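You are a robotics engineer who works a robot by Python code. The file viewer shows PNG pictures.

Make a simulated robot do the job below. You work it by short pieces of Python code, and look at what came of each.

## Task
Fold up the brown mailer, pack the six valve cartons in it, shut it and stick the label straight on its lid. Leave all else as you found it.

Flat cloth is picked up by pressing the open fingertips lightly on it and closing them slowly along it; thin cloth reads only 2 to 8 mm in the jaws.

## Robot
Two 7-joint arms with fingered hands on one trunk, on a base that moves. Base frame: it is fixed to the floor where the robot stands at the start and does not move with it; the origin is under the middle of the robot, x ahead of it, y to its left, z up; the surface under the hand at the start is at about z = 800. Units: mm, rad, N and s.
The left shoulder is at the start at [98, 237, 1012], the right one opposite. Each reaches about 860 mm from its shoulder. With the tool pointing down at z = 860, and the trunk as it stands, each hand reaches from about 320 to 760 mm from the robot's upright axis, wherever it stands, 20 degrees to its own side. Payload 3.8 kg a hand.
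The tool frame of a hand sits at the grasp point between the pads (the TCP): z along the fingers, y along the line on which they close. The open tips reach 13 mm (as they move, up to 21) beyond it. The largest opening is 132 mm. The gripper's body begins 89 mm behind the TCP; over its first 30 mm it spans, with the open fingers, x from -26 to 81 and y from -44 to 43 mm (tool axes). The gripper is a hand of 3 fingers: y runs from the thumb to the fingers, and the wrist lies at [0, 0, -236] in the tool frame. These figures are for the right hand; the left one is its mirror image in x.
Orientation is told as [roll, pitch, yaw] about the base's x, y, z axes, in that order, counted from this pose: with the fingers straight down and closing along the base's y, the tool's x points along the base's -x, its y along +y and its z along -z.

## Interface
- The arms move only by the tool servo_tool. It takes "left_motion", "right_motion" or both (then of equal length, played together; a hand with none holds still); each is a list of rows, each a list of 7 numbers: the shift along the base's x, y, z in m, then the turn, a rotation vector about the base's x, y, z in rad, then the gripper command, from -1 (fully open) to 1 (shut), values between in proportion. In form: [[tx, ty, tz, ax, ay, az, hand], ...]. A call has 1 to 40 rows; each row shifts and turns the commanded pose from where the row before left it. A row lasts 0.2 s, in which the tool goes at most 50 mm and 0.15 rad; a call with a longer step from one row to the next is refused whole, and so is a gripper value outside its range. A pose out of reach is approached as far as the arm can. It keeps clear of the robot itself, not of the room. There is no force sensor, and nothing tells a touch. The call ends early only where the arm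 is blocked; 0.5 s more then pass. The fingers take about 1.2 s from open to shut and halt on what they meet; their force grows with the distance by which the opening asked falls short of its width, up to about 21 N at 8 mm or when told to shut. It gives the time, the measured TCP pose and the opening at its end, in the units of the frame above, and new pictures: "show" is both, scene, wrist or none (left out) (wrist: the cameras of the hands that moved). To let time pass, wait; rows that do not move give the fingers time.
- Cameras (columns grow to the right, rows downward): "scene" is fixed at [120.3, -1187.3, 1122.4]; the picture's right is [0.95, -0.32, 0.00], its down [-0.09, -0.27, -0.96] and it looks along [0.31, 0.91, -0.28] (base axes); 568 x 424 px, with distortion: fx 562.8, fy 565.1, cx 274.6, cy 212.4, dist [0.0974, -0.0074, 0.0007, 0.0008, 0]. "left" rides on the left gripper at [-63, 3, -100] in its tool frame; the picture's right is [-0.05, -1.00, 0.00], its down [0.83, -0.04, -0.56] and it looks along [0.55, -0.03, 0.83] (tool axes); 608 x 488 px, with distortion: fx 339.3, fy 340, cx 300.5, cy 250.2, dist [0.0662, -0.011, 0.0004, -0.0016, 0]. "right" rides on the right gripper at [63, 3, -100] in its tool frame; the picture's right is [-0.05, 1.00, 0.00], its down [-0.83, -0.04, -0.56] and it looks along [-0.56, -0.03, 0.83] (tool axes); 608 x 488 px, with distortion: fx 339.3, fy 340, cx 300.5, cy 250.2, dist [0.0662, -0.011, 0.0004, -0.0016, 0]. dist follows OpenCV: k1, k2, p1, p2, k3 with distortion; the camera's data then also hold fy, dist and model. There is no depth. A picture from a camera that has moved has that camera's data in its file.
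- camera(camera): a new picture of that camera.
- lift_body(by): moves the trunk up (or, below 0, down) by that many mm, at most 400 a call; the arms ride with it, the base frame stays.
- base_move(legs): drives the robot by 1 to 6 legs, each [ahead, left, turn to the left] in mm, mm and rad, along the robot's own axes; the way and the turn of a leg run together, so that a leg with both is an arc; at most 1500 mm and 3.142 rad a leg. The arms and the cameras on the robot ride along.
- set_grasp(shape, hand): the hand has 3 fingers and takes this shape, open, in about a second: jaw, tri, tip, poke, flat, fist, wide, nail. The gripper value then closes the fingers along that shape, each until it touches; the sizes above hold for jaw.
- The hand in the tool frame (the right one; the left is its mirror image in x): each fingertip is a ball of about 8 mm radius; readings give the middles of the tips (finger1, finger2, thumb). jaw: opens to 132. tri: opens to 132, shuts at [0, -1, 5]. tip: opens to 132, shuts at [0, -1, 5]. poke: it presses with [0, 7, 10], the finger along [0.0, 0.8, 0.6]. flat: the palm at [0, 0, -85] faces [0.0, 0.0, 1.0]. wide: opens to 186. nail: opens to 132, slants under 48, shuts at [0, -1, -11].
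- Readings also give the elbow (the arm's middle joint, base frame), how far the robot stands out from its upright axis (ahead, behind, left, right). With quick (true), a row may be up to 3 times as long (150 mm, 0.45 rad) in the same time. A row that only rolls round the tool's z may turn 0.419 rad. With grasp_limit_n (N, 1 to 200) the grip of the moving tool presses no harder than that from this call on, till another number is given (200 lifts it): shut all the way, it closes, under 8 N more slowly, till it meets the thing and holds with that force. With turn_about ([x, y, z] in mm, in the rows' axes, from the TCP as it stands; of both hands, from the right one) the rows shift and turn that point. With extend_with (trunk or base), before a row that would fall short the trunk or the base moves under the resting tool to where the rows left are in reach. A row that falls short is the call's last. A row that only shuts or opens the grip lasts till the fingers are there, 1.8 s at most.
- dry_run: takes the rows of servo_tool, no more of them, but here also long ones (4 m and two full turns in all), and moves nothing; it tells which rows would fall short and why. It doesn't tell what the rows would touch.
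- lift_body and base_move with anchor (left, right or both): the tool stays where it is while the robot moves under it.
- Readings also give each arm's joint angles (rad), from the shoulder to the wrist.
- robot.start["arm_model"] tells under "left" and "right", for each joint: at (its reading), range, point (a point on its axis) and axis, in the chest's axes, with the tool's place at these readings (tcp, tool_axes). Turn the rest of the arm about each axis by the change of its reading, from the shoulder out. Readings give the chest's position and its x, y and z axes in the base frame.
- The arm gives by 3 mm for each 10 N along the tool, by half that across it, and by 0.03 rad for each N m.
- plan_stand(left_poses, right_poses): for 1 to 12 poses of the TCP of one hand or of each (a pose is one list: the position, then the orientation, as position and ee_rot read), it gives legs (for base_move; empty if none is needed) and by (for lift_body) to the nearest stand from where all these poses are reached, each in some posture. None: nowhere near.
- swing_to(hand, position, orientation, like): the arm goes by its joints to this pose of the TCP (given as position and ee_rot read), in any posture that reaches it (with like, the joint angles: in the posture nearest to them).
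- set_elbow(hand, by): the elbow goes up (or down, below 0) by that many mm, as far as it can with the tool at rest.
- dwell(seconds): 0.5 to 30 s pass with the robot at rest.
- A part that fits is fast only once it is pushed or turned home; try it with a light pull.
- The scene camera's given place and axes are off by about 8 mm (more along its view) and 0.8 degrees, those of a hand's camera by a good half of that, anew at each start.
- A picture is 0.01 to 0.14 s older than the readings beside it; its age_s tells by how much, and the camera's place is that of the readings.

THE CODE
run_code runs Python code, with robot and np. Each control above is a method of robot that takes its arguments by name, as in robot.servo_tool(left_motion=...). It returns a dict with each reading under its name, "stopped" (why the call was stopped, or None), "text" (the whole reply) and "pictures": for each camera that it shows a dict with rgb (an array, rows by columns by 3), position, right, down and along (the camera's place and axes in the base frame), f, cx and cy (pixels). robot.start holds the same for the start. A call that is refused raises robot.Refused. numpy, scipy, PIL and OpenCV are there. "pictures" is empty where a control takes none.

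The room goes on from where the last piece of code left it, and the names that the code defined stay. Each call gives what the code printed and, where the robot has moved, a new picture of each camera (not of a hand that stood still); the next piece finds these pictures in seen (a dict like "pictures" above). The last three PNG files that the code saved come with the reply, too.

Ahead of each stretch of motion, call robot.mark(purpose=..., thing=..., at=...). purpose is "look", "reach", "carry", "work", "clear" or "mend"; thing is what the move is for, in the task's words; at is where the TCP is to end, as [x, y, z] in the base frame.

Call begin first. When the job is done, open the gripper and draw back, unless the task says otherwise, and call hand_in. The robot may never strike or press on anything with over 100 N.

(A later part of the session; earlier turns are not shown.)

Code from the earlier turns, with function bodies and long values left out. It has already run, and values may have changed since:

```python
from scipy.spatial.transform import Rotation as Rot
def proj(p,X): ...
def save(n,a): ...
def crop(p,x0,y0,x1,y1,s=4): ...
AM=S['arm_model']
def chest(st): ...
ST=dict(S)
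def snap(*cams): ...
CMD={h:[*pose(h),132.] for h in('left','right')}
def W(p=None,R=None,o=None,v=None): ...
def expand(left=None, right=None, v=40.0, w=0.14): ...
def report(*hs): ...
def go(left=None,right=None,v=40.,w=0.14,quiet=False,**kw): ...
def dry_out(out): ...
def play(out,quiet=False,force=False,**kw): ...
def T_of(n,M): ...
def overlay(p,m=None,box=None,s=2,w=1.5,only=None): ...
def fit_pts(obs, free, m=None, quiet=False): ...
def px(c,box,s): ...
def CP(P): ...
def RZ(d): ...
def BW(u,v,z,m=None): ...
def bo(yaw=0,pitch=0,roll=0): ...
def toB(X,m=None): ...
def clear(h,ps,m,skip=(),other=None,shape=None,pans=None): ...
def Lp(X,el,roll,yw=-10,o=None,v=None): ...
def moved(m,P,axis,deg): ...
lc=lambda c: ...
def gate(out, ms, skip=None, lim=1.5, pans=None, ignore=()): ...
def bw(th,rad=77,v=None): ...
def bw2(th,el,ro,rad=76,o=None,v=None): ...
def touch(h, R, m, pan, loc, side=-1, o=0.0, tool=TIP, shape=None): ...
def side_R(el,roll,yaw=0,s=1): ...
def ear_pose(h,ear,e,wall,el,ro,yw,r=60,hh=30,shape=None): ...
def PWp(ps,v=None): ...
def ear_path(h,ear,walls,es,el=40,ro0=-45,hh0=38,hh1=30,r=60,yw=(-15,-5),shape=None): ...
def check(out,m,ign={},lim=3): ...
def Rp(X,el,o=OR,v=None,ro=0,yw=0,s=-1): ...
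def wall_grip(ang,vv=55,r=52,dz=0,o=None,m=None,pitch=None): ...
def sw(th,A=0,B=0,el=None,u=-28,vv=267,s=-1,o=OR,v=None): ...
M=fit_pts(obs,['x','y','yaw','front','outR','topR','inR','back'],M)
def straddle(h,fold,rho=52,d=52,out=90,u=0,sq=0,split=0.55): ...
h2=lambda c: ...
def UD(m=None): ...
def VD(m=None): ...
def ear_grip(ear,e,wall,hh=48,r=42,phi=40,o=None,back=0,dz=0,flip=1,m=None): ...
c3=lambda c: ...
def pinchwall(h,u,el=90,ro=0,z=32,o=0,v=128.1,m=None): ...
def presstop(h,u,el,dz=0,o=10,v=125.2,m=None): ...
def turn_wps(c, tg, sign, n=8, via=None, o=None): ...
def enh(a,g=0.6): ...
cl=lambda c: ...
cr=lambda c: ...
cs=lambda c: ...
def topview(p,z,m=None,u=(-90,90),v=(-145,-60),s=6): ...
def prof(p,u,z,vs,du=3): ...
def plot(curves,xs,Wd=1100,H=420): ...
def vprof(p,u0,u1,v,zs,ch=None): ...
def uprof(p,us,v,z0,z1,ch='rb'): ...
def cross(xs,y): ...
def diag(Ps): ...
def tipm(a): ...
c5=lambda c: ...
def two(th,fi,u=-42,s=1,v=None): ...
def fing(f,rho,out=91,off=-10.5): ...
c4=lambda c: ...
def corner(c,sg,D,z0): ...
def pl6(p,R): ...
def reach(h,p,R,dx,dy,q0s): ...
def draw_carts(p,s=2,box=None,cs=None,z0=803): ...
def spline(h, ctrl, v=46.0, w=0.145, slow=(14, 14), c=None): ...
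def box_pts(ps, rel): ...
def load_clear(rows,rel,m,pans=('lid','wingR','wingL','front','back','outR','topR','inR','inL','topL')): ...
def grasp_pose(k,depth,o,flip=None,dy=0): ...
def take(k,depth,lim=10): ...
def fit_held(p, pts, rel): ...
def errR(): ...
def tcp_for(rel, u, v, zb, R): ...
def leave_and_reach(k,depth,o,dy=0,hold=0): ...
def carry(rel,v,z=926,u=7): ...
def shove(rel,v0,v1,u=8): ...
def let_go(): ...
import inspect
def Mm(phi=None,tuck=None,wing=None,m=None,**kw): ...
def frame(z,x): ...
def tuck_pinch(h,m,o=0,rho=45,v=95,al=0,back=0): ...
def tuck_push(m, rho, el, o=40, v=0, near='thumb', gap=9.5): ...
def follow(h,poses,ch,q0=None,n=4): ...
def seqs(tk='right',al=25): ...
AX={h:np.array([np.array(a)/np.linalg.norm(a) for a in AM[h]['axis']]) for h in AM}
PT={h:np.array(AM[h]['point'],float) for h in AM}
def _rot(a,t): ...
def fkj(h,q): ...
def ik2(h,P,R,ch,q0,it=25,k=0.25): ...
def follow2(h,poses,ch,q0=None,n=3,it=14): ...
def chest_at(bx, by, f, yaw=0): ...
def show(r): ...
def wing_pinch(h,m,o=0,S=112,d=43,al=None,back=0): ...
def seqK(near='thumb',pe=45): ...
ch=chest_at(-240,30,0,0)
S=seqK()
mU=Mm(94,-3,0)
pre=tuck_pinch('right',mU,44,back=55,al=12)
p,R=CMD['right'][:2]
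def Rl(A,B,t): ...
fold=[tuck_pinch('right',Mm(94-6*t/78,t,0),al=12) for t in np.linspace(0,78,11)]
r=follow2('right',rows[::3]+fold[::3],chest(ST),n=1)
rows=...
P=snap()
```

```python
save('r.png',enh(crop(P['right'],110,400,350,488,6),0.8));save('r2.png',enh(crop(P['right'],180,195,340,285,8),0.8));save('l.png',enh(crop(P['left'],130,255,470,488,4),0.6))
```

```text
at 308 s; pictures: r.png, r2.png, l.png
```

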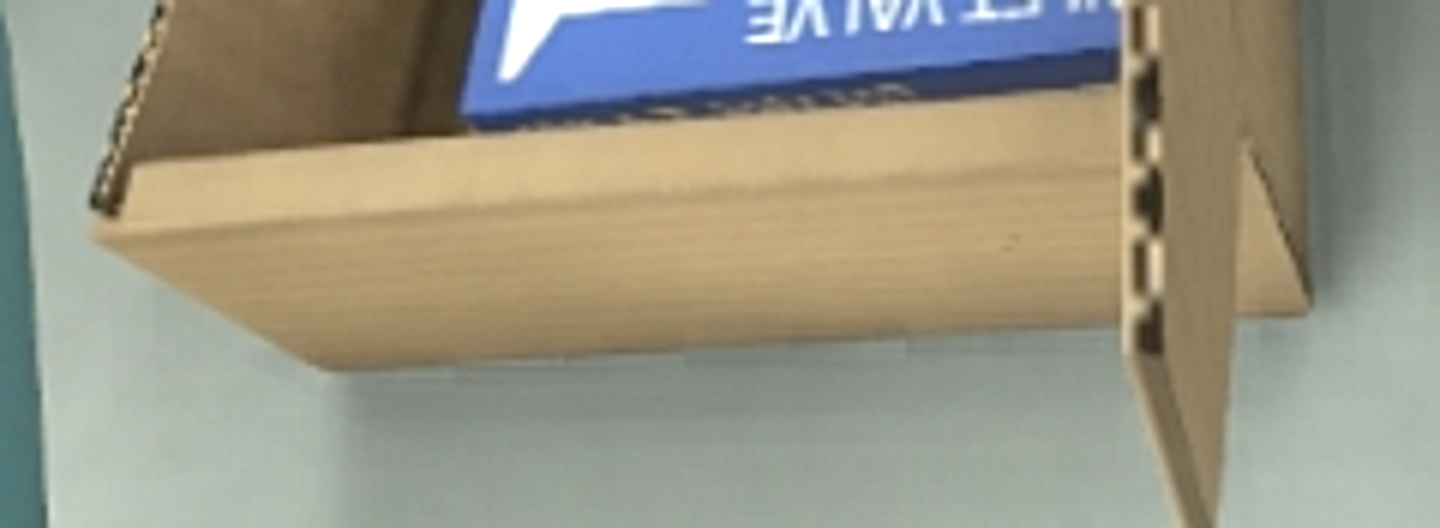

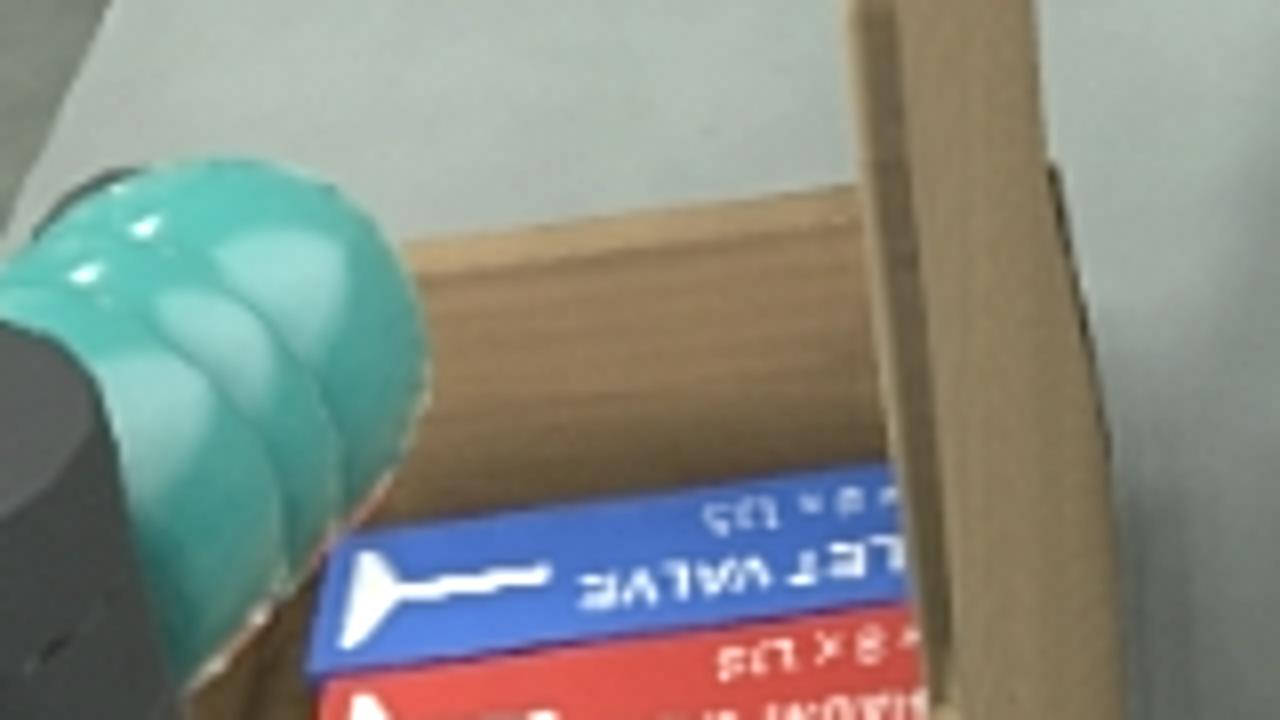

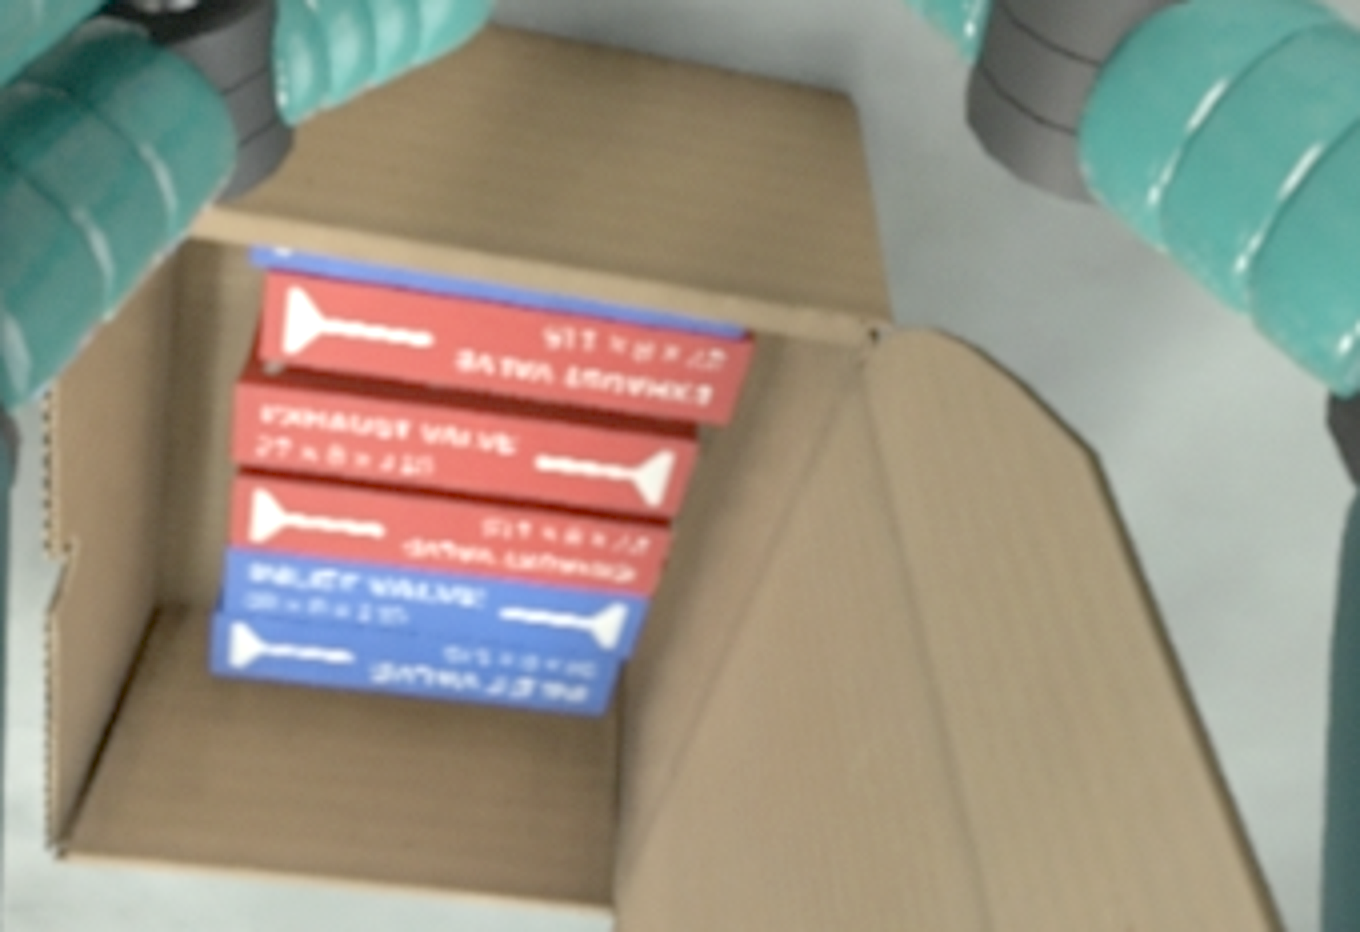

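```python
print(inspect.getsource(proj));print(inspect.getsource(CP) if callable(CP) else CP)
r_,l_=P['right'],P['left']
b1=np.array([110,400]);b2=np.array([180,195]);b3=np.array([130,255])
obsR=[(r_,'outR',(-83,-130.2,-1.5),px((322,371),b1,6)),(r_,'outR',(83,-130.2,-1.5),px((1310,312),b1,6)),(r_,'outR',(-83,-207.8,-1.5),px((90,238),b1,6)),
 (r_,'topR',(-78,-214.3,-1.5),(78,-214.3,-1.5),px((200,157),b1,6)),(r_,'topR',(-78,-214.3,-1.5),(78,-214.3,-1.5),px((1050,86),b1,6)),
 (r_,'topL',(-78,205.5,-1.5),(78,205.5,-1.5),px((420,238),b2,8)),(r_,'topL',(-78,205.5,-1.5),(78,205.5,-1.5),px((840,186),b2,8)),
 (r_,'front',(-156.6,-128.5,0),px((103,210),b1,6)),(r_,'wingR',(286.5,-185.7,0),px((1143,352),b1,6)),(r_,'wingR',(310,-120.8,0),h2((597,590))),(r_,'tuck',(386,96,0),h2((590,40)))]
obsL=[(l_,'outL',(83,130.2,-1.5),px((853,97),b3,4)),(l_,'outL',(83,207.8,-1.5),px((889,322),b3,4)),(l_,'front',(-156.6,-128.5,0),px((52,853),b3,4)),(l_,'front',(-146,0,0),px((68,556),b3,4)),
 (l_,'topR',(-78,-205.5,-1.5),(78,-205.5,-1.5),px((100,866),b3,4)),(l_,'topR',(-78,-205.5,-1.5),(78,-205.5,-1.5),px((590,918),b3,4)),
 (l_,'topL',(-78,214.3,-1.5),(78,214.3,-1.5),px((220,243),b3,4)),(l_,'topL',(-78,214.3,-1.5),(78,214.3,-1.5),px((740,332),b3,4)),(l_,'wingL',(227,185.7,0),px((1093,453),b3,4))]
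a=fit_pts(obsR,['x','y','yaw','front','lid','tuck'],mU)
b=fit_pts(obsL,['x','y','yaw','front','lid'],mU)
c=fit_pts(obsR+obsL,['x','y','yaw','front','lid','tuck'],mU)
```

```text
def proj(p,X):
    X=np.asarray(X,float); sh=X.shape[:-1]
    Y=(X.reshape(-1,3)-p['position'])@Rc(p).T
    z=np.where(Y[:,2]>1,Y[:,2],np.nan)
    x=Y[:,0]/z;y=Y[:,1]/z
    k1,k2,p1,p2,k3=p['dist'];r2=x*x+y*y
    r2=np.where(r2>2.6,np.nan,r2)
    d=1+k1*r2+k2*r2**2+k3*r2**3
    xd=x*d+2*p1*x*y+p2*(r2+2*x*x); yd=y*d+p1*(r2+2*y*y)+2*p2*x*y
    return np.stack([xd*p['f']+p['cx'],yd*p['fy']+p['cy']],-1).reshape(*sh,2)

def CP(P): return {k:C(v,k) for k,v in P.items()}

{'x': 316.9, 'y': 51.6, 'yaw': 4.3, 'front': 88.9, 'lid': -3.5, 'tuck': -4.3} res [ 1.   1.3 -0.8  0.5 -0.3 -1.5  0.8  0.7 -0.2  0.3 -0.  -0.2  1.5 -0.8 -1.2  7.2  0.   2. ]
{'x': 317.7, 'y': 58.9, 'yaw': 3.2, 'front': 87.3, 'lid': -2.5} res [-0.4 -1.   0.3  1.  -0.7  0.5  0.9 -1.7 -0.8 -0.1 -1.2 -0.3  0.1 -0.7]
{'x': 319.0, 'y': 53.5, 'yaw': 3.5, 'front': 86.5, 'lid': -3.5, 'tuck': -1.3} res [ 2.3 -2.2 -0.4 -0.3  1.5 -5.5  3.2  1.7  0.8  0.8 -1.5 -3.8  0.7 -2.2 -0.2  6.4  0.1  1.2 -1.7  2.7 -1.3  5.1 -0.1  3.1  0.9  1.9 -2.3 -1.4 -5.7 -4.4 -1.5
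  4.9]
at 308 s; pictures: none, as the robot has not moved
```

```python
PC=CP(P)
sub=lambda obs,p:[(p,*o[1:]) for o in obs]
oR,oL=sub(obsR,PC['right']),sub(obsL,PC['left'])
a=fit_pts(oR,['x','y','yaw','front','lid','tuck'],mU)
b=fit_pts(oL,['x','y','yaw','front','lid'],mU)
c=fit_pts(oR+oL,['x','y','yaw','front','lid','tuck'],mU)
save('r.png',overlay(PC['right'],c));save('s.png',overlay(PC['scene'],c,box=(100,10,300,220),s=5))
```

```text
{'x': 320.0, 'y': 54.8, 'yaw': 4.2, 'front': 89.5, 'lid': -3.3, 'tuck': -4.4} res [ 0.6  1.8  0.1  1.1 -1.1 -1.3  0.8  0.7  0.5  1.  -0.  -0.1  1.4 -0.8 -1.4  5.1 -0.  -1.4]
{'x': 320.7, 'y': 56.6, 'yaw': 3.8, 'front': 88.8, 'lid': -2.1} res [-0.3 -2.4  0.3  0.6 -0.4  0.6  0.5 -1.7 -0.8 -0.3 -0.9 -0.1 -0.   0.2]
{'x': 320.7, 'y': 55.3, 'yaw': 4.0, 'front': 88.8, 'lid': -3.1, 'tuck': -4.0} res [ 1.1  1.   0.5  0.9 -0.4 -2.3  1.4  0.9  0.7  1.1 -0.3 -1.   1.1 -1.2 -1.4  4.9 -0.  -1.7 -1.1 -1.7 -0.8  1.4 -0.1  1.3  0.3 -0.8 -1.2 -0.5 -2.1 -1.   0.2
  1.4]
at 308 s; pictures: r.png, s.png
```

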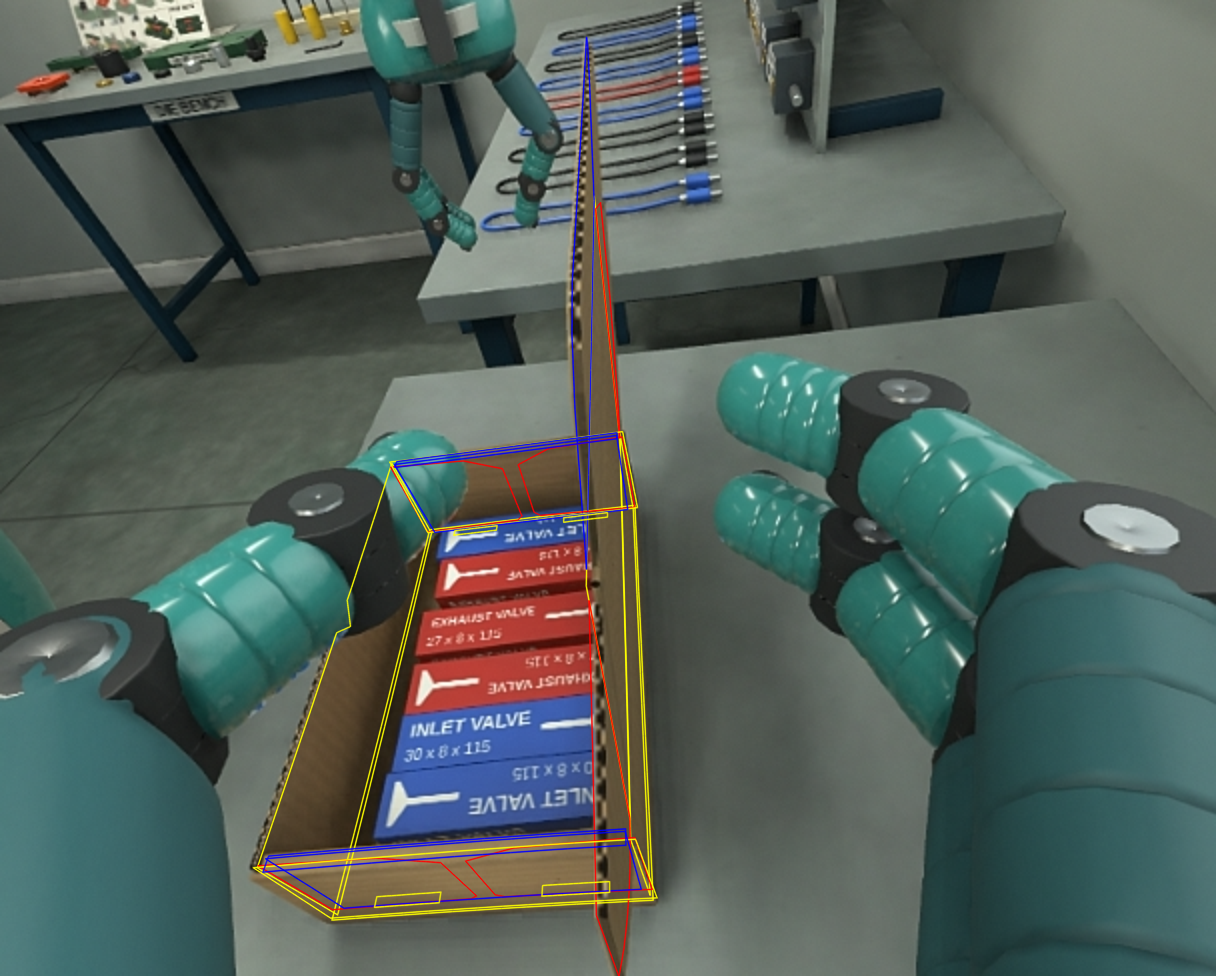

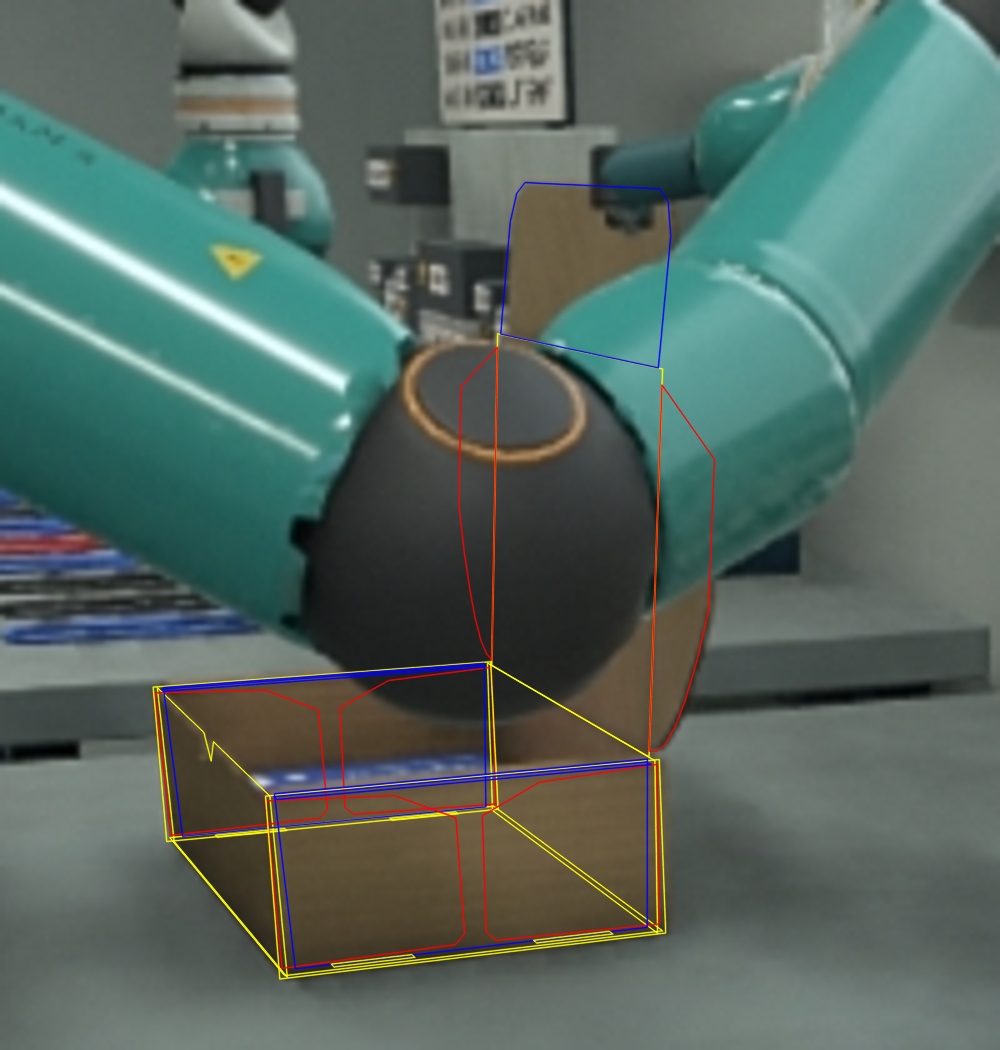

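```python
M.update(c);phi0=180-M['back']-M['lid'];print(phi0)
E=np.array([-1.7,3.0,-0.5])
def off(ps,E): return [ps[0]-E,ps[1],ps[2]]
g=off(tuck_pinch('right',M,14,al=12),E)
robot.mark(purpose='reach',thing='mailer tuck flap',at=g[0].round().tolist())
go(right=[W(g[0]-g[1][:,2]*20,g[1],30),W(g[0],g[1],14,20),W(o=0)],quiet=True)
report('right')
def tk_m(t): return Mm(phi0-6*min(1,(t+4)/40),t,0)
rows=[off(tuck_pinch('right',tk_m(t),0,al=12),E) for t in np.linspace(-4,38,8)[1:]]
robot.mark(purpose='work',thing='mailer tuck flap',at=rows[-1][0].round().tolist())
play({'right':rows},quiet=True);report('right')
PC=CP(snap());save('r.png',overlay(PC['right'],tk_m(38)));save('s.png',overlay(PC['scene'],tk_m(38),box=(100,10,300,220),s=5))
```

```text
94.14379871317422
NOTE ['t: 310.1', 'left_position: [308.2, 332.1, 974.1]', 'left_ee_rot: [0.001, -0.002, 1.811]', 'left_opening: 30.0', 'left_shape: jaw', 'left_fingertips: [[-12.0, 23.1, 5.7], [11.5, 23.4, 4.9], [0.1, -23.2, 3.2]]', 'left_joint angles: [0.559, 1.958, -0.436, 2.152, -1.293, 1.306, 0.799]', 'left_elbow: [49.7, 459.7, 1282.1]', 'right_position: [427.3, -32.6, 1081.8]', 'right_ee_rot: [-0.588, 1.319, -2.07]', 'right_opening: 0.1', 'right_shape: jaw', 'right_fingertips: [[12.1, 7.5, 5.3], [-11.9, 7.9, 5.2], [-0.6, -6.8, 3.7]]', 'right_joint angles: [1.04, 0.724, -0.572, 1.77, 2.058, -0.939, 0.848]', 'right_elbow: [266.5, -470.5, 1028.5]', 'trunk travel left (down, up): [-464.0, 17.0]', 'robot x, y, heading: [-16.7, -84.6, 0.004]', 'stands out: [526.0, 280.0, 619.0, 469.0]', 'chest position: [-21.2, -82.4, 1168.2]', 'chest axes: [[0.9789, 0.0028, -0.2045], [-0.0029, 1.0, -0.0002], [0.2045, 0.0008, 0.9789]]']
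right pos [ 427.3  -32.6 1081.8] err [-1.9  2.8  0.4] rot err [-0.1 -0.2  0.2] open 0.1 tips [[12.1, 7.5, 5.3], [-11.9, 7.9, 5.2], [-0.6, -6.8, 3.7]] 
    q [1.04, 0.724, -0.572, 1.77, 2.058, -0.939, 0.848] elb [266.5, -470.5, 1028.5] t 310.1
NOTE ['t: 312.0', 'left_position: [307.6, 331.6, 974.0]', 'left_ee_rot: [0.001, -0.002, 1.811]', 'left_opening: 30.0', 'left_shape: jaw', 'left_fingertips: [[-12.0, 23.1, 5.7], [11.5, 23.4, 4.9], [0.1, -23.2, 3.2]]', 'left_joint angles: [0.559, 1.957, -0.436, 2.152, -1.295, 1.306, 0.799]', 'left_elbow: [50.6, 459.4, 1282.1]', 'right_position: [375.2, -36.4, 1076.8]', 'right_ee_rot: [1.338, 0.854, -0.242]', 'right_opening: 0.1', 'right_shape: jaw', 'right_fingertips: [[12.8, 11.6, 6.2], [-12.0, 5.0, 5.2], [0.0, -7.8, 3.0]]', 'right_joint angles: [0.829, 0.757, -0.511, 2.124, 1.712, -0.735, 0.337]', 'right_elbow: [219.1, -499.6, 988.2]', 'trunk travel left (down, up): [-464.0, 17.0]', 'robot x, y, heading: [-16.7, -84.7, 0.004]', 'stands out: [443.0, 280.0, 619.0, 495.0]', 'chest position: [-21.2, -83.5, 1168.5]', 'chest axes: [[0.979, 0.0028, -0.2036], [-0.0028, 1.0, 0.0001], [0.2036, 0.0004, 0.9791]]']
right pos [ 375.2  -36.4 1076.8] err [-2.2  2.7  5.1] rot err [ 0.5  0.2 -0. ] open 0.1 tips [[12.8, 11.6, 6.2], [-12.0, 5.0, 5.2], [0.0, -7.8, 3.0]] 
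    q [0.829, 0.757, -0.511, 2.124, 1.712, -0.735, 0.337] elb [219.1, -499.6, 988.2] t 312.0
at 312 s; pictures: scene, right, r.png, s.png
```

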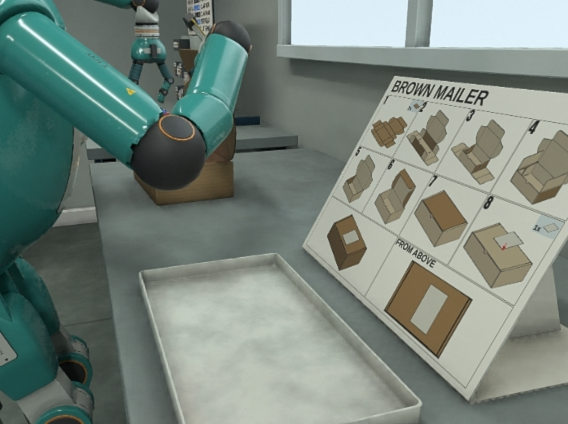

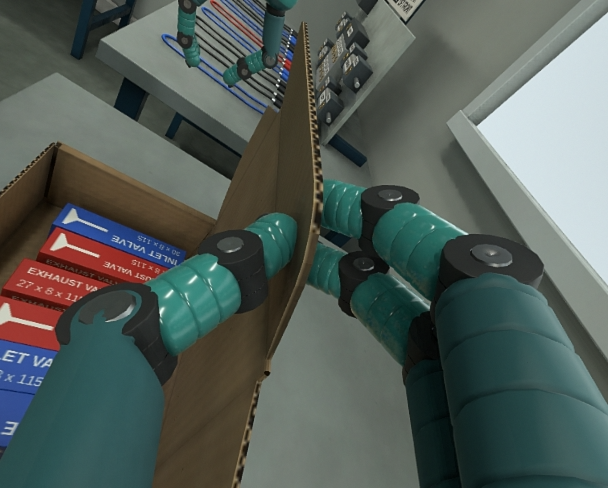

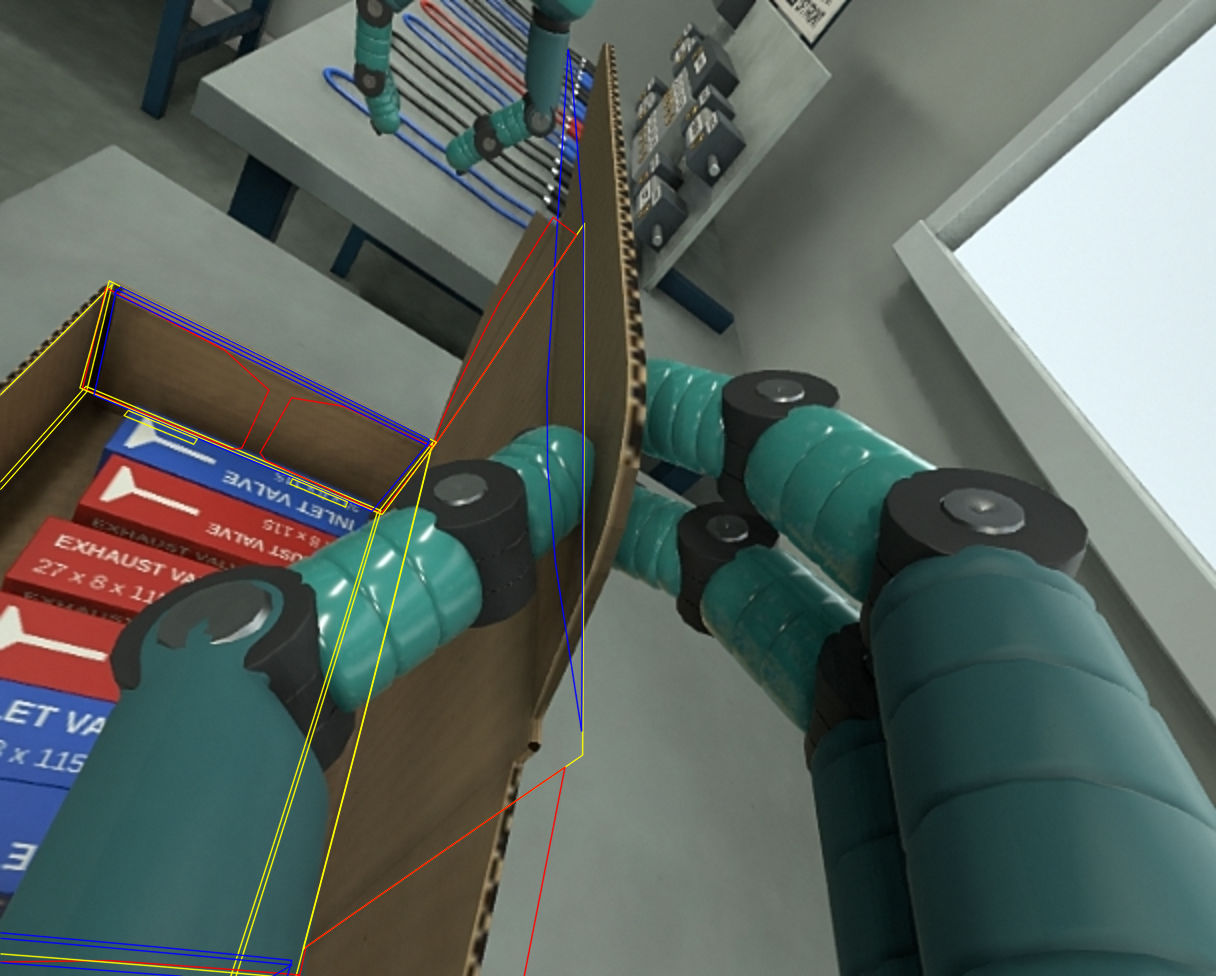

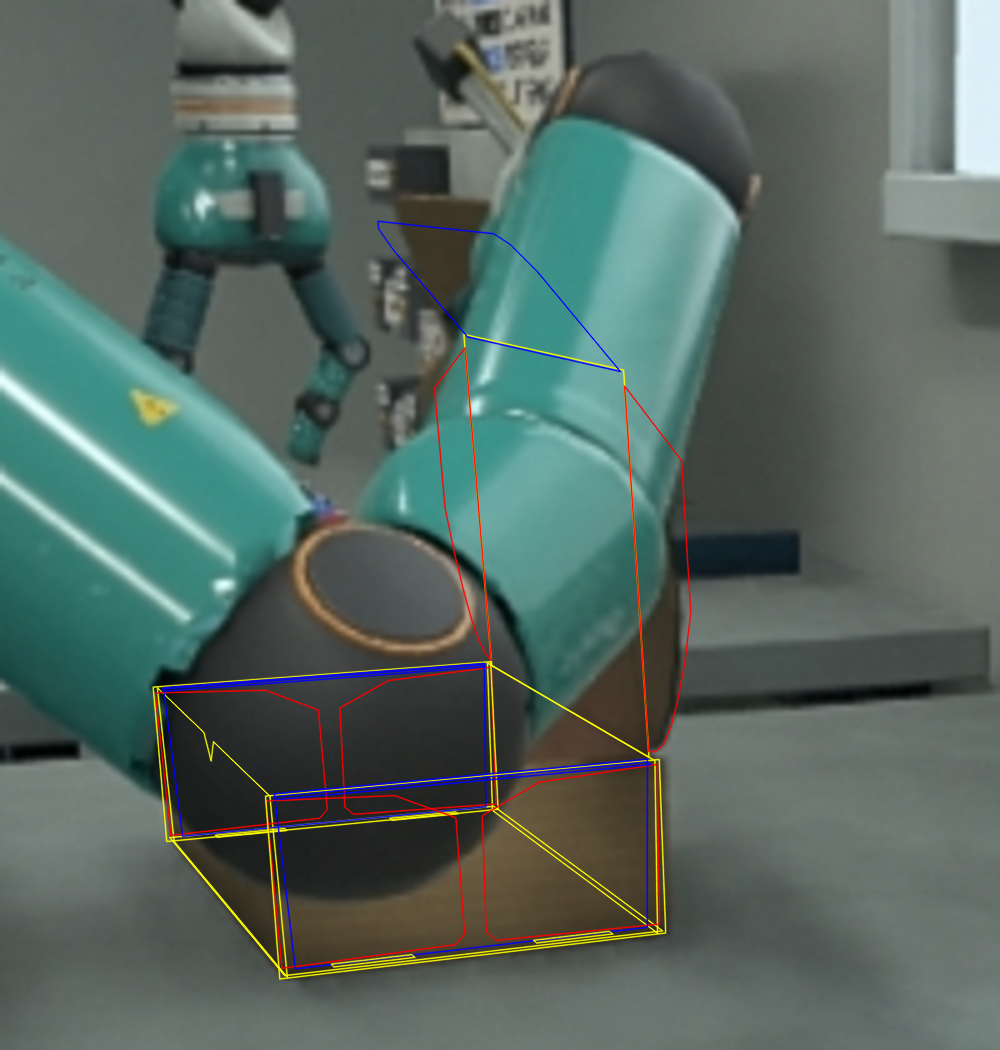

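```python
import types,dis
new={'frame','follow','show','sub','off','E','a','b','c','S','S2','res','sc','m0','AX','PT','AL','pre','fold','chN','chS','PC','Mm','P','Rl','b1','b2','b3','r_','l_','g','f','rows','ch','mU','phi0','out','best','r','rl','rr','r2','im','s1','s2','l','q'}
def gl(co):
    s={i.argval for i in dis.get_instructions(co) if i.opname=='LOAD_GLOBAL'}
    for k in co.co_consts:
        if isinstance(k,types.CodeType): s|=gl(k)
    return s
for n_,f_ in list(globals().items()):
    if isinstance(f_,types.FunctionType) and f_.__globals__ is globals():
        x_=gl(f_.__code__)&new
        if x_:print(n_,x_)
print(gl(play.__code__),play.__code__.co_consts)
```

```text
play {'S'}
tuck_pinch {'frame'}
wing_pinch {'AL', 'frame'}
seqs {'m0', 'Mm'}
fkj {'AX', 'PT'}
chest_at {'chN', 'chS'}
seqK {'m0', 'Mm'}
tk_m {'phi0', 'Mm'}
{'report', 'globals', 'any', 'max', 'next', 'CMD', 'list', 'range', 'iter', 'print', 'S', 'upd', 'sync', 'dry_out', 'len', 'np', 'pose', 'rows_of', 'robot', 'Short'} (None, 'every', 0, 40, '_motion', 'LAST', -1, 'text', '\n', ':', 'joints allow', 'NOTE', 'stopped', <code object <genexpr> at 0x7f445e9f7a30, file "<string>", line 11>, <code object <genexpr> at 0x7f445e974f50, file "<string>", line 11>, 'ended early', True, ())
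at 312 s; pictures: none, as the robot has not moved
```

```python
S={'t','trunk travel left (down, up)','robot x, y, heading','stands out','chest position','chest axes','pictures'}|{h+'_'+k for h in('left','right') for k in('position','ee_rot','opening','shape','fingertips','joint angles','elbow')}
rows=[off(tuck_pinch('right',tk_m(t),0,al=12),E) for t in np.linspace(38,80,7)[1:]]
print(dry_out({'right':rows}))
robot.mark(purpose='work',thing='mailer tuck flap',at=rows[-1][0].round().tolist())
play({'right':rows},quiet=True);report('right')
PC=CP(snap());save('r.png',overlay(PC['right'],tk_m(80)));save('s.png',overlay(PC['scene'],tk_m(80),box=(100,10,300,220),s=5))
```

```text
every row is in reach
right pos [ 359.6  -38.7 1046.1] err [-2.2  1.5  2.5] rot err [ 0.4 -0.1 -0.1] open 0.1 tips [[12.1, 9.1, 4.8], [-11.8, 7.1, 5.2], [-0.2, -6.0, 3.1]] 
    q [0.611, 0.679, -0.497, 2.178, 1.648, -0.621, -0.524] elb [166.5, -495.1, 935.0] t 313.6
at 314 s; pictures: scene, right, r.png, s.png
```

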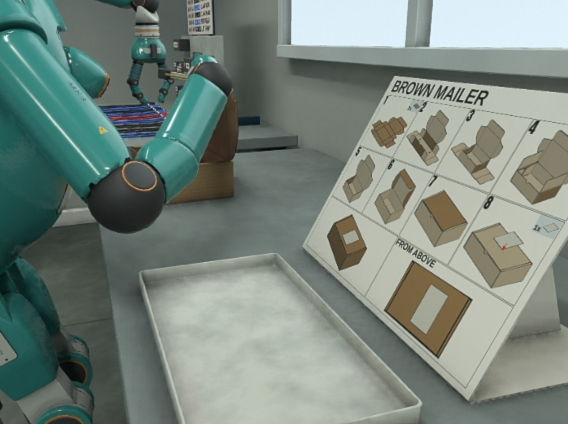

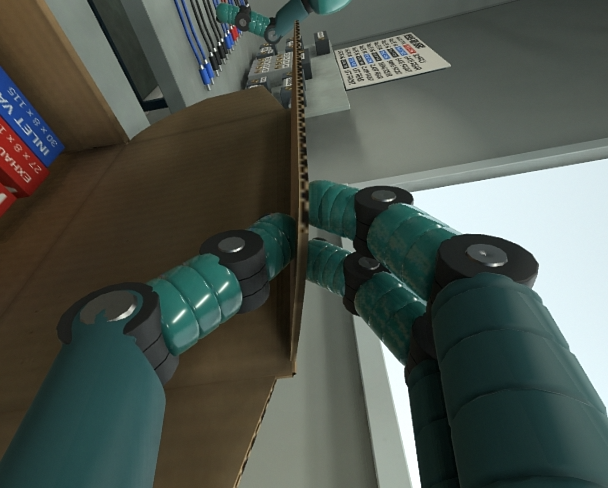

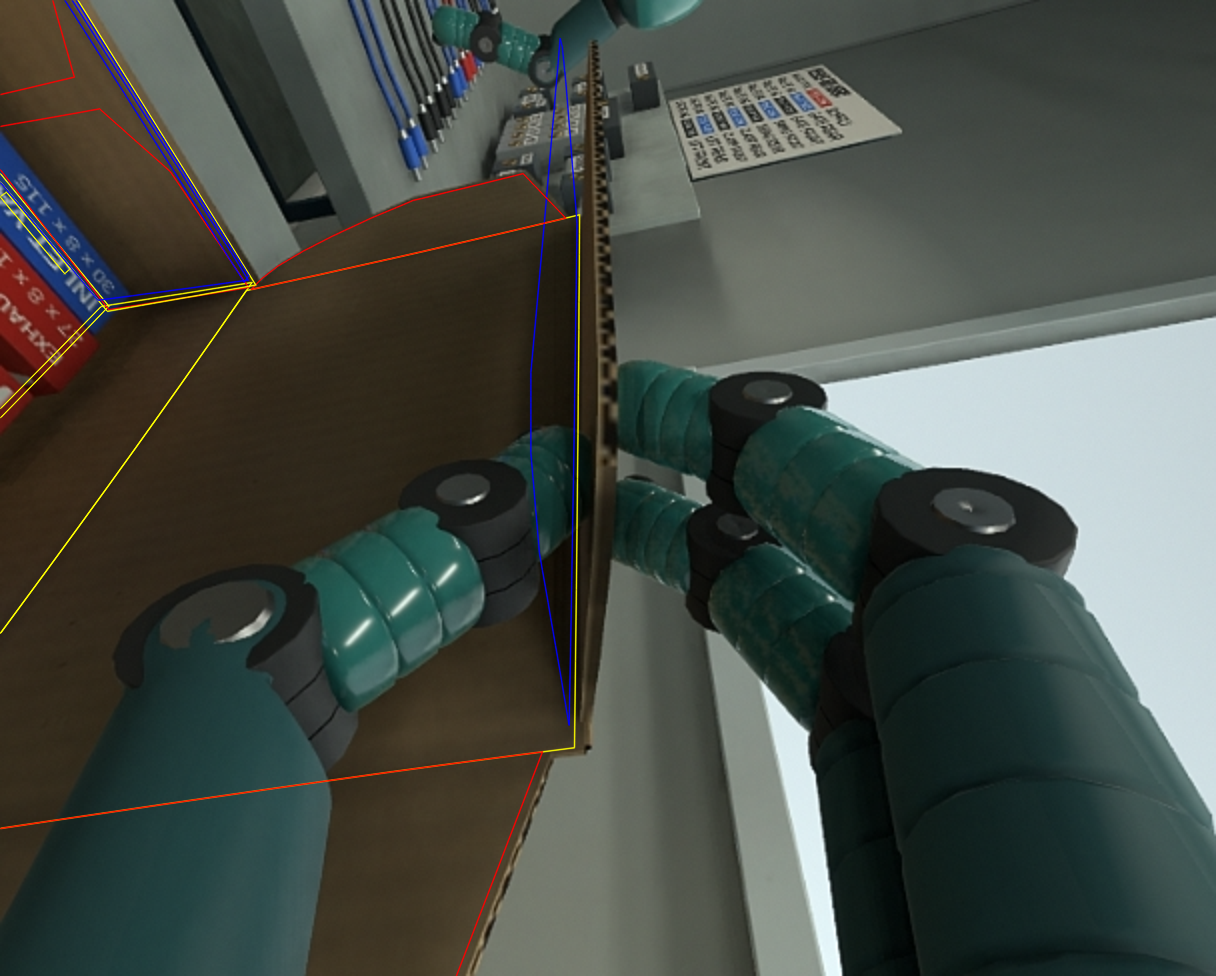

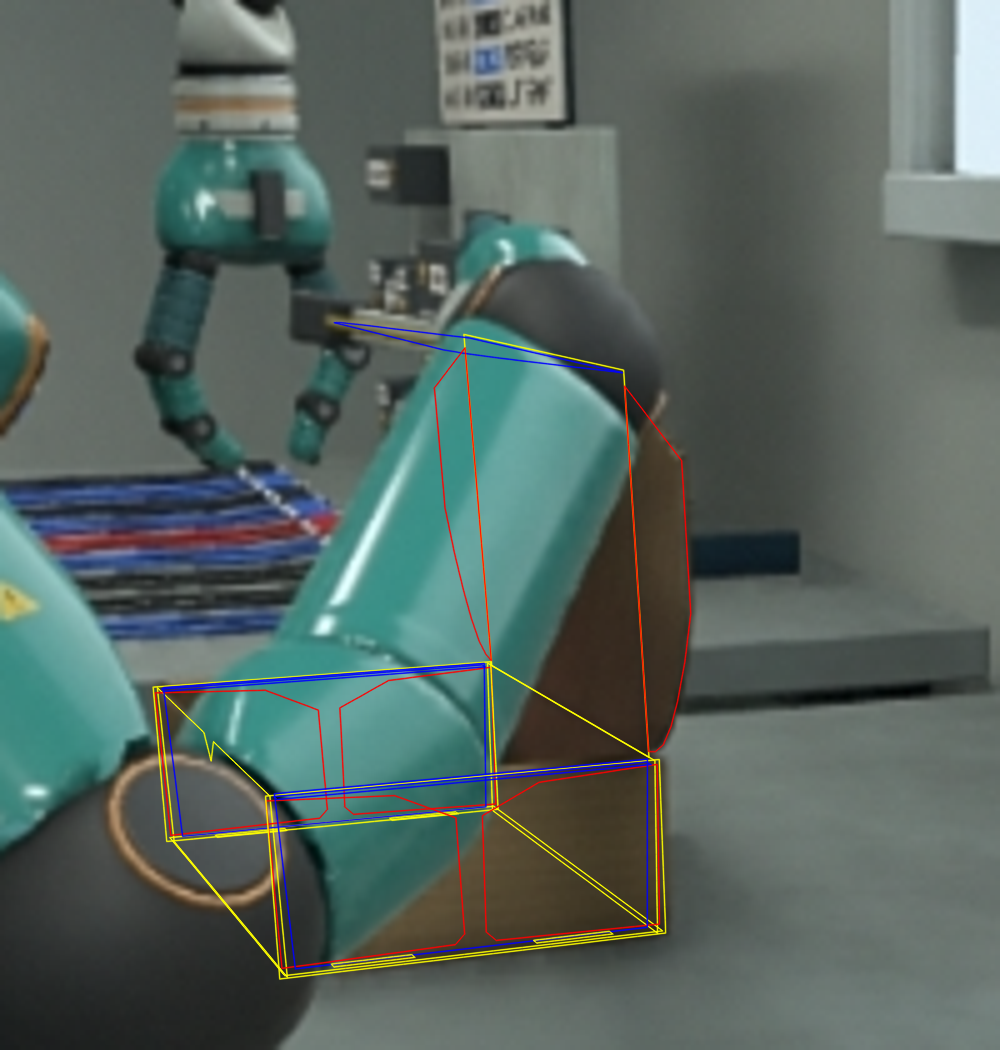

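```python
def wing_pinch(h,m,o=0,s_=112,d=43,al=25,back=0):
    s=1 if h=='left' else -1;R,t=T_of('wingL' if s>0 else 'wingR',m);c,n=np.cos(np.radians(al)),np.sin(np.radians(al))
    Q=R@frame([-c,-s*n,0],[s*n,-c,0])
    return [R@np.array([156.5+s_,s*(120.8+d),0])+t-Q[:,2]*back,Q,o]
def seqM(near='thumb',pe=45):
    Q={}
    for h in('left','right'):
        s=[wing_pinch(h,Mm(92,32,0),40,back=50)]+[wing_pinch(h,Mm(p_,32,w)) for p_,w in((92,0),(88,50),(82,97),(60,97),(pe,97))]+[wing_pinch(h,Mm(pe,32,92),25,back=45)]
        if h=='right':
            y=-1 if near=='thumb' else 1
            s+=[[BW(-90,-150,1040),bo(45*y,-35),40],tuck_push(Mm(pe,32,90),50,78,near=near),tuck_push(Mm(25,108,90),40,60,near=near),[BW(-60,0,885),bo(90*y,-15),50]]
        else: s+=[[BW(-50,200,1000),bo(180,-45),60],[BW(100,60,940),bo(180,-15),80],[BW(100,40,855),bo(180,-15),80]]
        Q[h]=s
    return Q
qW=np.array([1.5,0.85,-0.9,1.0,1.75,-1.56,-2.67])
for f in(0,0.3):
  for D in(470,490,510,530,550):
    B=BW(-D,0,0);ch=chest_at(B[0],B[1],f,M['yaw']);Q1=seqM();Q2=seqM('fingers')
    rl=follow2('left',Q1['left'],ch,q0=qW,n=3,it=12);rr=follow2('right',Q1['right'],ch,q0=qW,n=3,it=12);r2=follow2('right',Q2['right'][-5:],ch,q0=rr[-5][3],n=3,it=12)
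    print(f,D,B[:2].round(),'\n  L',show(rl),'\n  R',show(rr),'| fi',show(r2[1:]))
print(robot.plan_stand(left_poses=[pl6(*x[:2]) for x in Q1['left']],right_poses=[pl6(*x[:2]) for x in Q1['right']])['text'][:400])
```

```text
0 470 [-148.   22.] 
  L 0/0.4j6 0/0.5j6 0/0.6j4 0/0.4j4 0/0.1j4 0/0.1j6 12/0.0j4 114/0.0j4 0/0.2j4 0/0.8j6 
  R 0/0.4j6 0/0.5j6 0/0.5j4 0/0.4j4 0/0.1j4 0/0.1j6 17/0.0j4 106/0.0j4 0/0.1j4 0/0.4j4 0/0.4j4 | fi 144/0.0j4 0/0.1j4 0/0.4j4 0/0.4j4
0 490 [-168.   21.] 
  L 0/0.4j6 0/0.4j6 0/0.6j4 0/0.5j4 0/0.2j4 0/0.1j6 2/0.0j4 48/0.0j4 0/0.3j4 0/0.7j6 
  R 0/0.4j6 0/0.4j7 0/0.6j4 0/0.5j4 0/0.2j4 0/0.1j6 4/0.0j4 258/0.0j4 431/0.0j2 271/0.0j2 87/0.0j2 | fi 241/0.0j4 329/0.0j2 214/0.0j2 96/0.0j2
0 510 [-188.   19.] 
  L 0/0.4j7 0/0.4j7 0/0.6j6 0/0.5j4 0/0.2j4 0/0.2j4 0/0.1j4 14/0.0j4 0/0.4j4 0/0.7j6 
  R 0/0.4j7 0/0.4j7 0/0.6j6 0/0.5j4 0/0.2j4 0/0.2j4 0/0.1j4 239/0.0j4 385/0.0j2 230/0.0j2 69/0.0j2 | fi 232/0.0j4 289/0.0j2 186/0.0j2 77/0.0j6
0 530 [-208.   18.] 
  L 0/0.3j7 0/0.3j7 0/0.6j6 0/0.6j6 0/0.3j4 0/0.3j4 0/0.1j4 0/0.1j4 0/0.4j4 0/0.7j6 
  R 0/0.3j7 0/0.3j7 0/0.6j6 0/0.6j6 0/0.3j4 0/0.3j4 0/0.1j4 0/0.0j4 0/0.3j4 0/0.6j4 0/0.6j4 | fi 204/0.0j2 251/0.0j2 155/0.0j2 54/0.0j6
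0 550 [-228.   17.] 
  L 0/0.1j7 0/0.2j7 0/0.6j6 0/0.6j6 0/0.4j4 0/0.3j4 0/0.2j4 0/0.1j4 0/0.5j4 0/0.7j6 
  R 0/0.1j7 0/0.2j7 0/0.6j6 0/0.6j6 0/0.4j4 0/0.3j4 0/0.2j4 0/0.1j4 0/0.4j4 0/0.6j4 0/0.7j4 | fi 0/0.1j4 0/0.4j4 0/0.6j4 0/0.7j4
0.3 470 [-148.   22.] 
  L 0/0.4j6 0/0.4j6 0/0.5j4 0/0.3j4 9/0.0j4 22/0.0j4 89/0.0j4 183/0.0j4 0/0.2j4 0/0.7j6 
  R 0/0.4j6 0/0.4j6 0/0.5j4 0/0.3j4 13/0.0j4 27/0.0j4 93/0.0j4 151/0.0j4 0/0.1j4 0/0.3j4 0/0.4j4 | fi 203/0.0j4 0/0.1j4 0/0.3j4 0/0.4j4
0.3 490 [-168.   21.] 
  L 0/0.4j6 0/0.4j6 0/0.6j4 0/0.4j4 0/0.1j4 0/0.0j4 67/0.0j4 135/0.0j4 0/0.2j4 0/0.7j6 
  R 0/0.4j6 0/0.4j6 0/0.6j4 0/0.4j4 0/0.1j4 0/0.0j4 71/0.0j4 118/0.0j4 0/0.2j4 0/0.4j4 0/0.4j4 | fi 163/0.0j4 0/0.2j4 0/0.4j4 0/0.4j4
0.3 510 [-188.   19.] 
  L 0/0.4j6 0/0.4j6 0/0.6j6 0/0.5j4 0/0.1j4 0/0.1j4 44/0.0j4 91/0.0j4 0/0.3j4 0/0.7j6 
  R 0/0.4j6 0/0.4j6 0/0.6j6 0/0.5j4 0/0.1j4 0/0.1j4 48/0.0j4 84/0.0j4 0/0.2j4 0/0.4j4 0/0.5j4 | fi 122/0.0j4 0/0.2j4 0/0.4j4 0/0.5j4
0.3 530 [-208.   18.] 
  L 0/0.3j6 0/0.4j6 0/0.6j6 0/0.6j4 0/0.2j4 0/0.1j4 19/0.0j4 55/0.0j4 0/0.4j4 0/0.7j6 
  R 0/0.3j6 0/0.4j6 0/0.6j6 0/0.5j4 0/0.2j4 0/0.1j4 23/0.0j4 51/0.0j4 0/0.3j4 0/0.5j4 0/0.5j4 | fi 82/0.0j4 0/0.3j4 0/0.5j4 0/0.5j4
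0.3 550 [-228.   17.] 
  L 0/0.3j7 0/0.3j7 0/0.6j6 0/0.6j6 0/0.3j4 0/0.2j4 0/0.0j4 19/0.0j4 0/0.4j4 0/0.7j6 
  R 0/0.3j7 0/0.3j7 0/0.6j6 0/0.6j6 0/0.3j4 0/0.2j4 0/0.0j4 17/0.0j4 0/0.4j4 0/0.6j4 0/0.6j4 | fi 43/0.0j4 0/0.4j4 0/0.6j4 0/0.6j4
legs: [[-150.0, 150.0, 0.0]]
by: 0.0
at 314 s; pictures: scene
```

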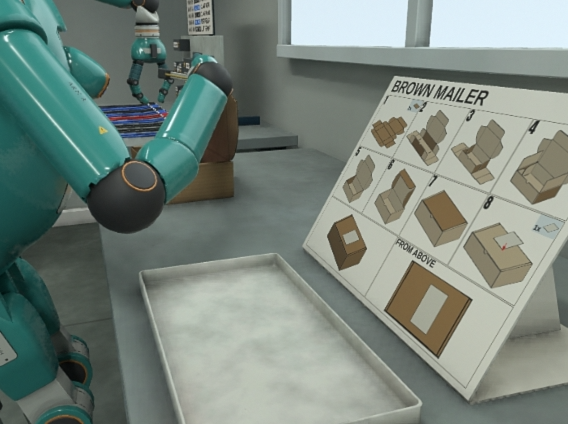

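```python
mA=Mm(92,34,0)
preR=wing_pinch('right',mA,44,back=62)
p,R=CMD['right'][:2]
r1=expand(right=[W(p+[0,0,3],R,40),W(p-R[:,2]*14+[0,0,4],R,52)])['right']
mid1=[p-R[:,2]*62+[5,0,8],R,52]
rows=spline('right',[mid1,[BW(75,-205,1085),Rl(R,preR[1],0.6),48],preR],slow=(20,16),c=r1[-1])
check({'right':rows[2:]},mA,lim=3)
print([ (i,clear('right',x,mA)[0]) for i,x in enumerate(rows)])
print(len(rows),dry_out({'right':r1+rows}))
print(show(follow2('right',rows[::2],chest(ST),n=1)), toB(preR[0]))
```

```text
clearance [(28.8, 'right', 3, 'wingR', 'thtip'), (29.2, 'right', 4, 'wingR', 'thtip'), (30.8, 'right', 2, 'wingR', 'thtip')]
[(0, ('tuck', (14.5, 'f2tip'))), (1, ('tuck', (34.5, 'f2tip'))), (2, ('tuck', (37.5, 'f2tip'))), (3, ('wingR', (34.7, 'thtip'))), (4, ('wingR', (30.8, 'thtip'))), (5, ('wingR', (28.8, 'thtip'))), (6, ('wingR', (29.2, 'thtip'))), (7, ('wingR', (31.0, 'thtip'))), (8, ('wingR', (33.4, 'thtip'))), (9, ('wingR', (36.0, 'thtip'))), (10, ('wingR', (38.1, 'thtip'))), (11, ('wingR', (39.3, 'thtip'))), (12, ('wingR', (39.6, 'thtip'))), (13, ('wingR', (39.1, 'thtip'))), (14, ('wingR', (37.7, 'thtip'))), (15, ('wingR', (33.9, 'f1tip')))]
16 every row is in reach
0/0.3j4 0/0.4j4 0/0.5j4 0/0.6j6 0/0.6j6 0/0.5j6 0/0.5j6 0/0.6j6 [  88.38395034 -190.00233223  245.07715678]
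at 314 s; pictures: scene
```

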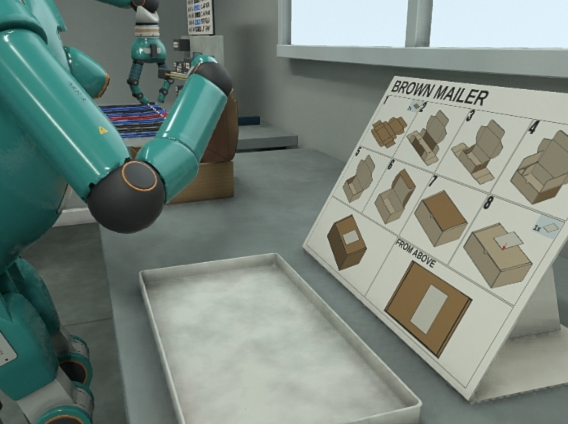

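```python
robot.mark(purpose='clear',thing='mailer tuck flap',at=mid1[0].round().tolist())
go(right=[W(o=50)],quiet=True)
rows=spline('right',[mid1,[BW(75,-200,1080),Rl(R,preR[1],0.6),48],preR],slow=(14,16))
robot.mark(purpose='reach',thing='mailer lid wing',at=preR[0].round().tolist())
play({'right':rows})
PC=CP(snap());save('r.png',overlay(PC['right'],mA));save('s.png',overlay(PC['scene'],mA,box=(100,10,300,220),s=5))
```

```text
right pos [ 422.4 -126.1 1044.1] err [ 0.2  1.9 -1. ] rot err [-0.3 -0.1 -0.1] open 43.7 tips [[11.4, 30.1, 5.7], [-11.5, 29.7, 5.4], [-0.5, -30.6, 4.9]] 
    q [1.349, 0.759, -0.614, 1.796, 1.641, -1.707, -1.946] elb [307.1, -455.4, 1117.0] t 320.3
at 320 s; pictures: scene, right, r.png, s.png
```

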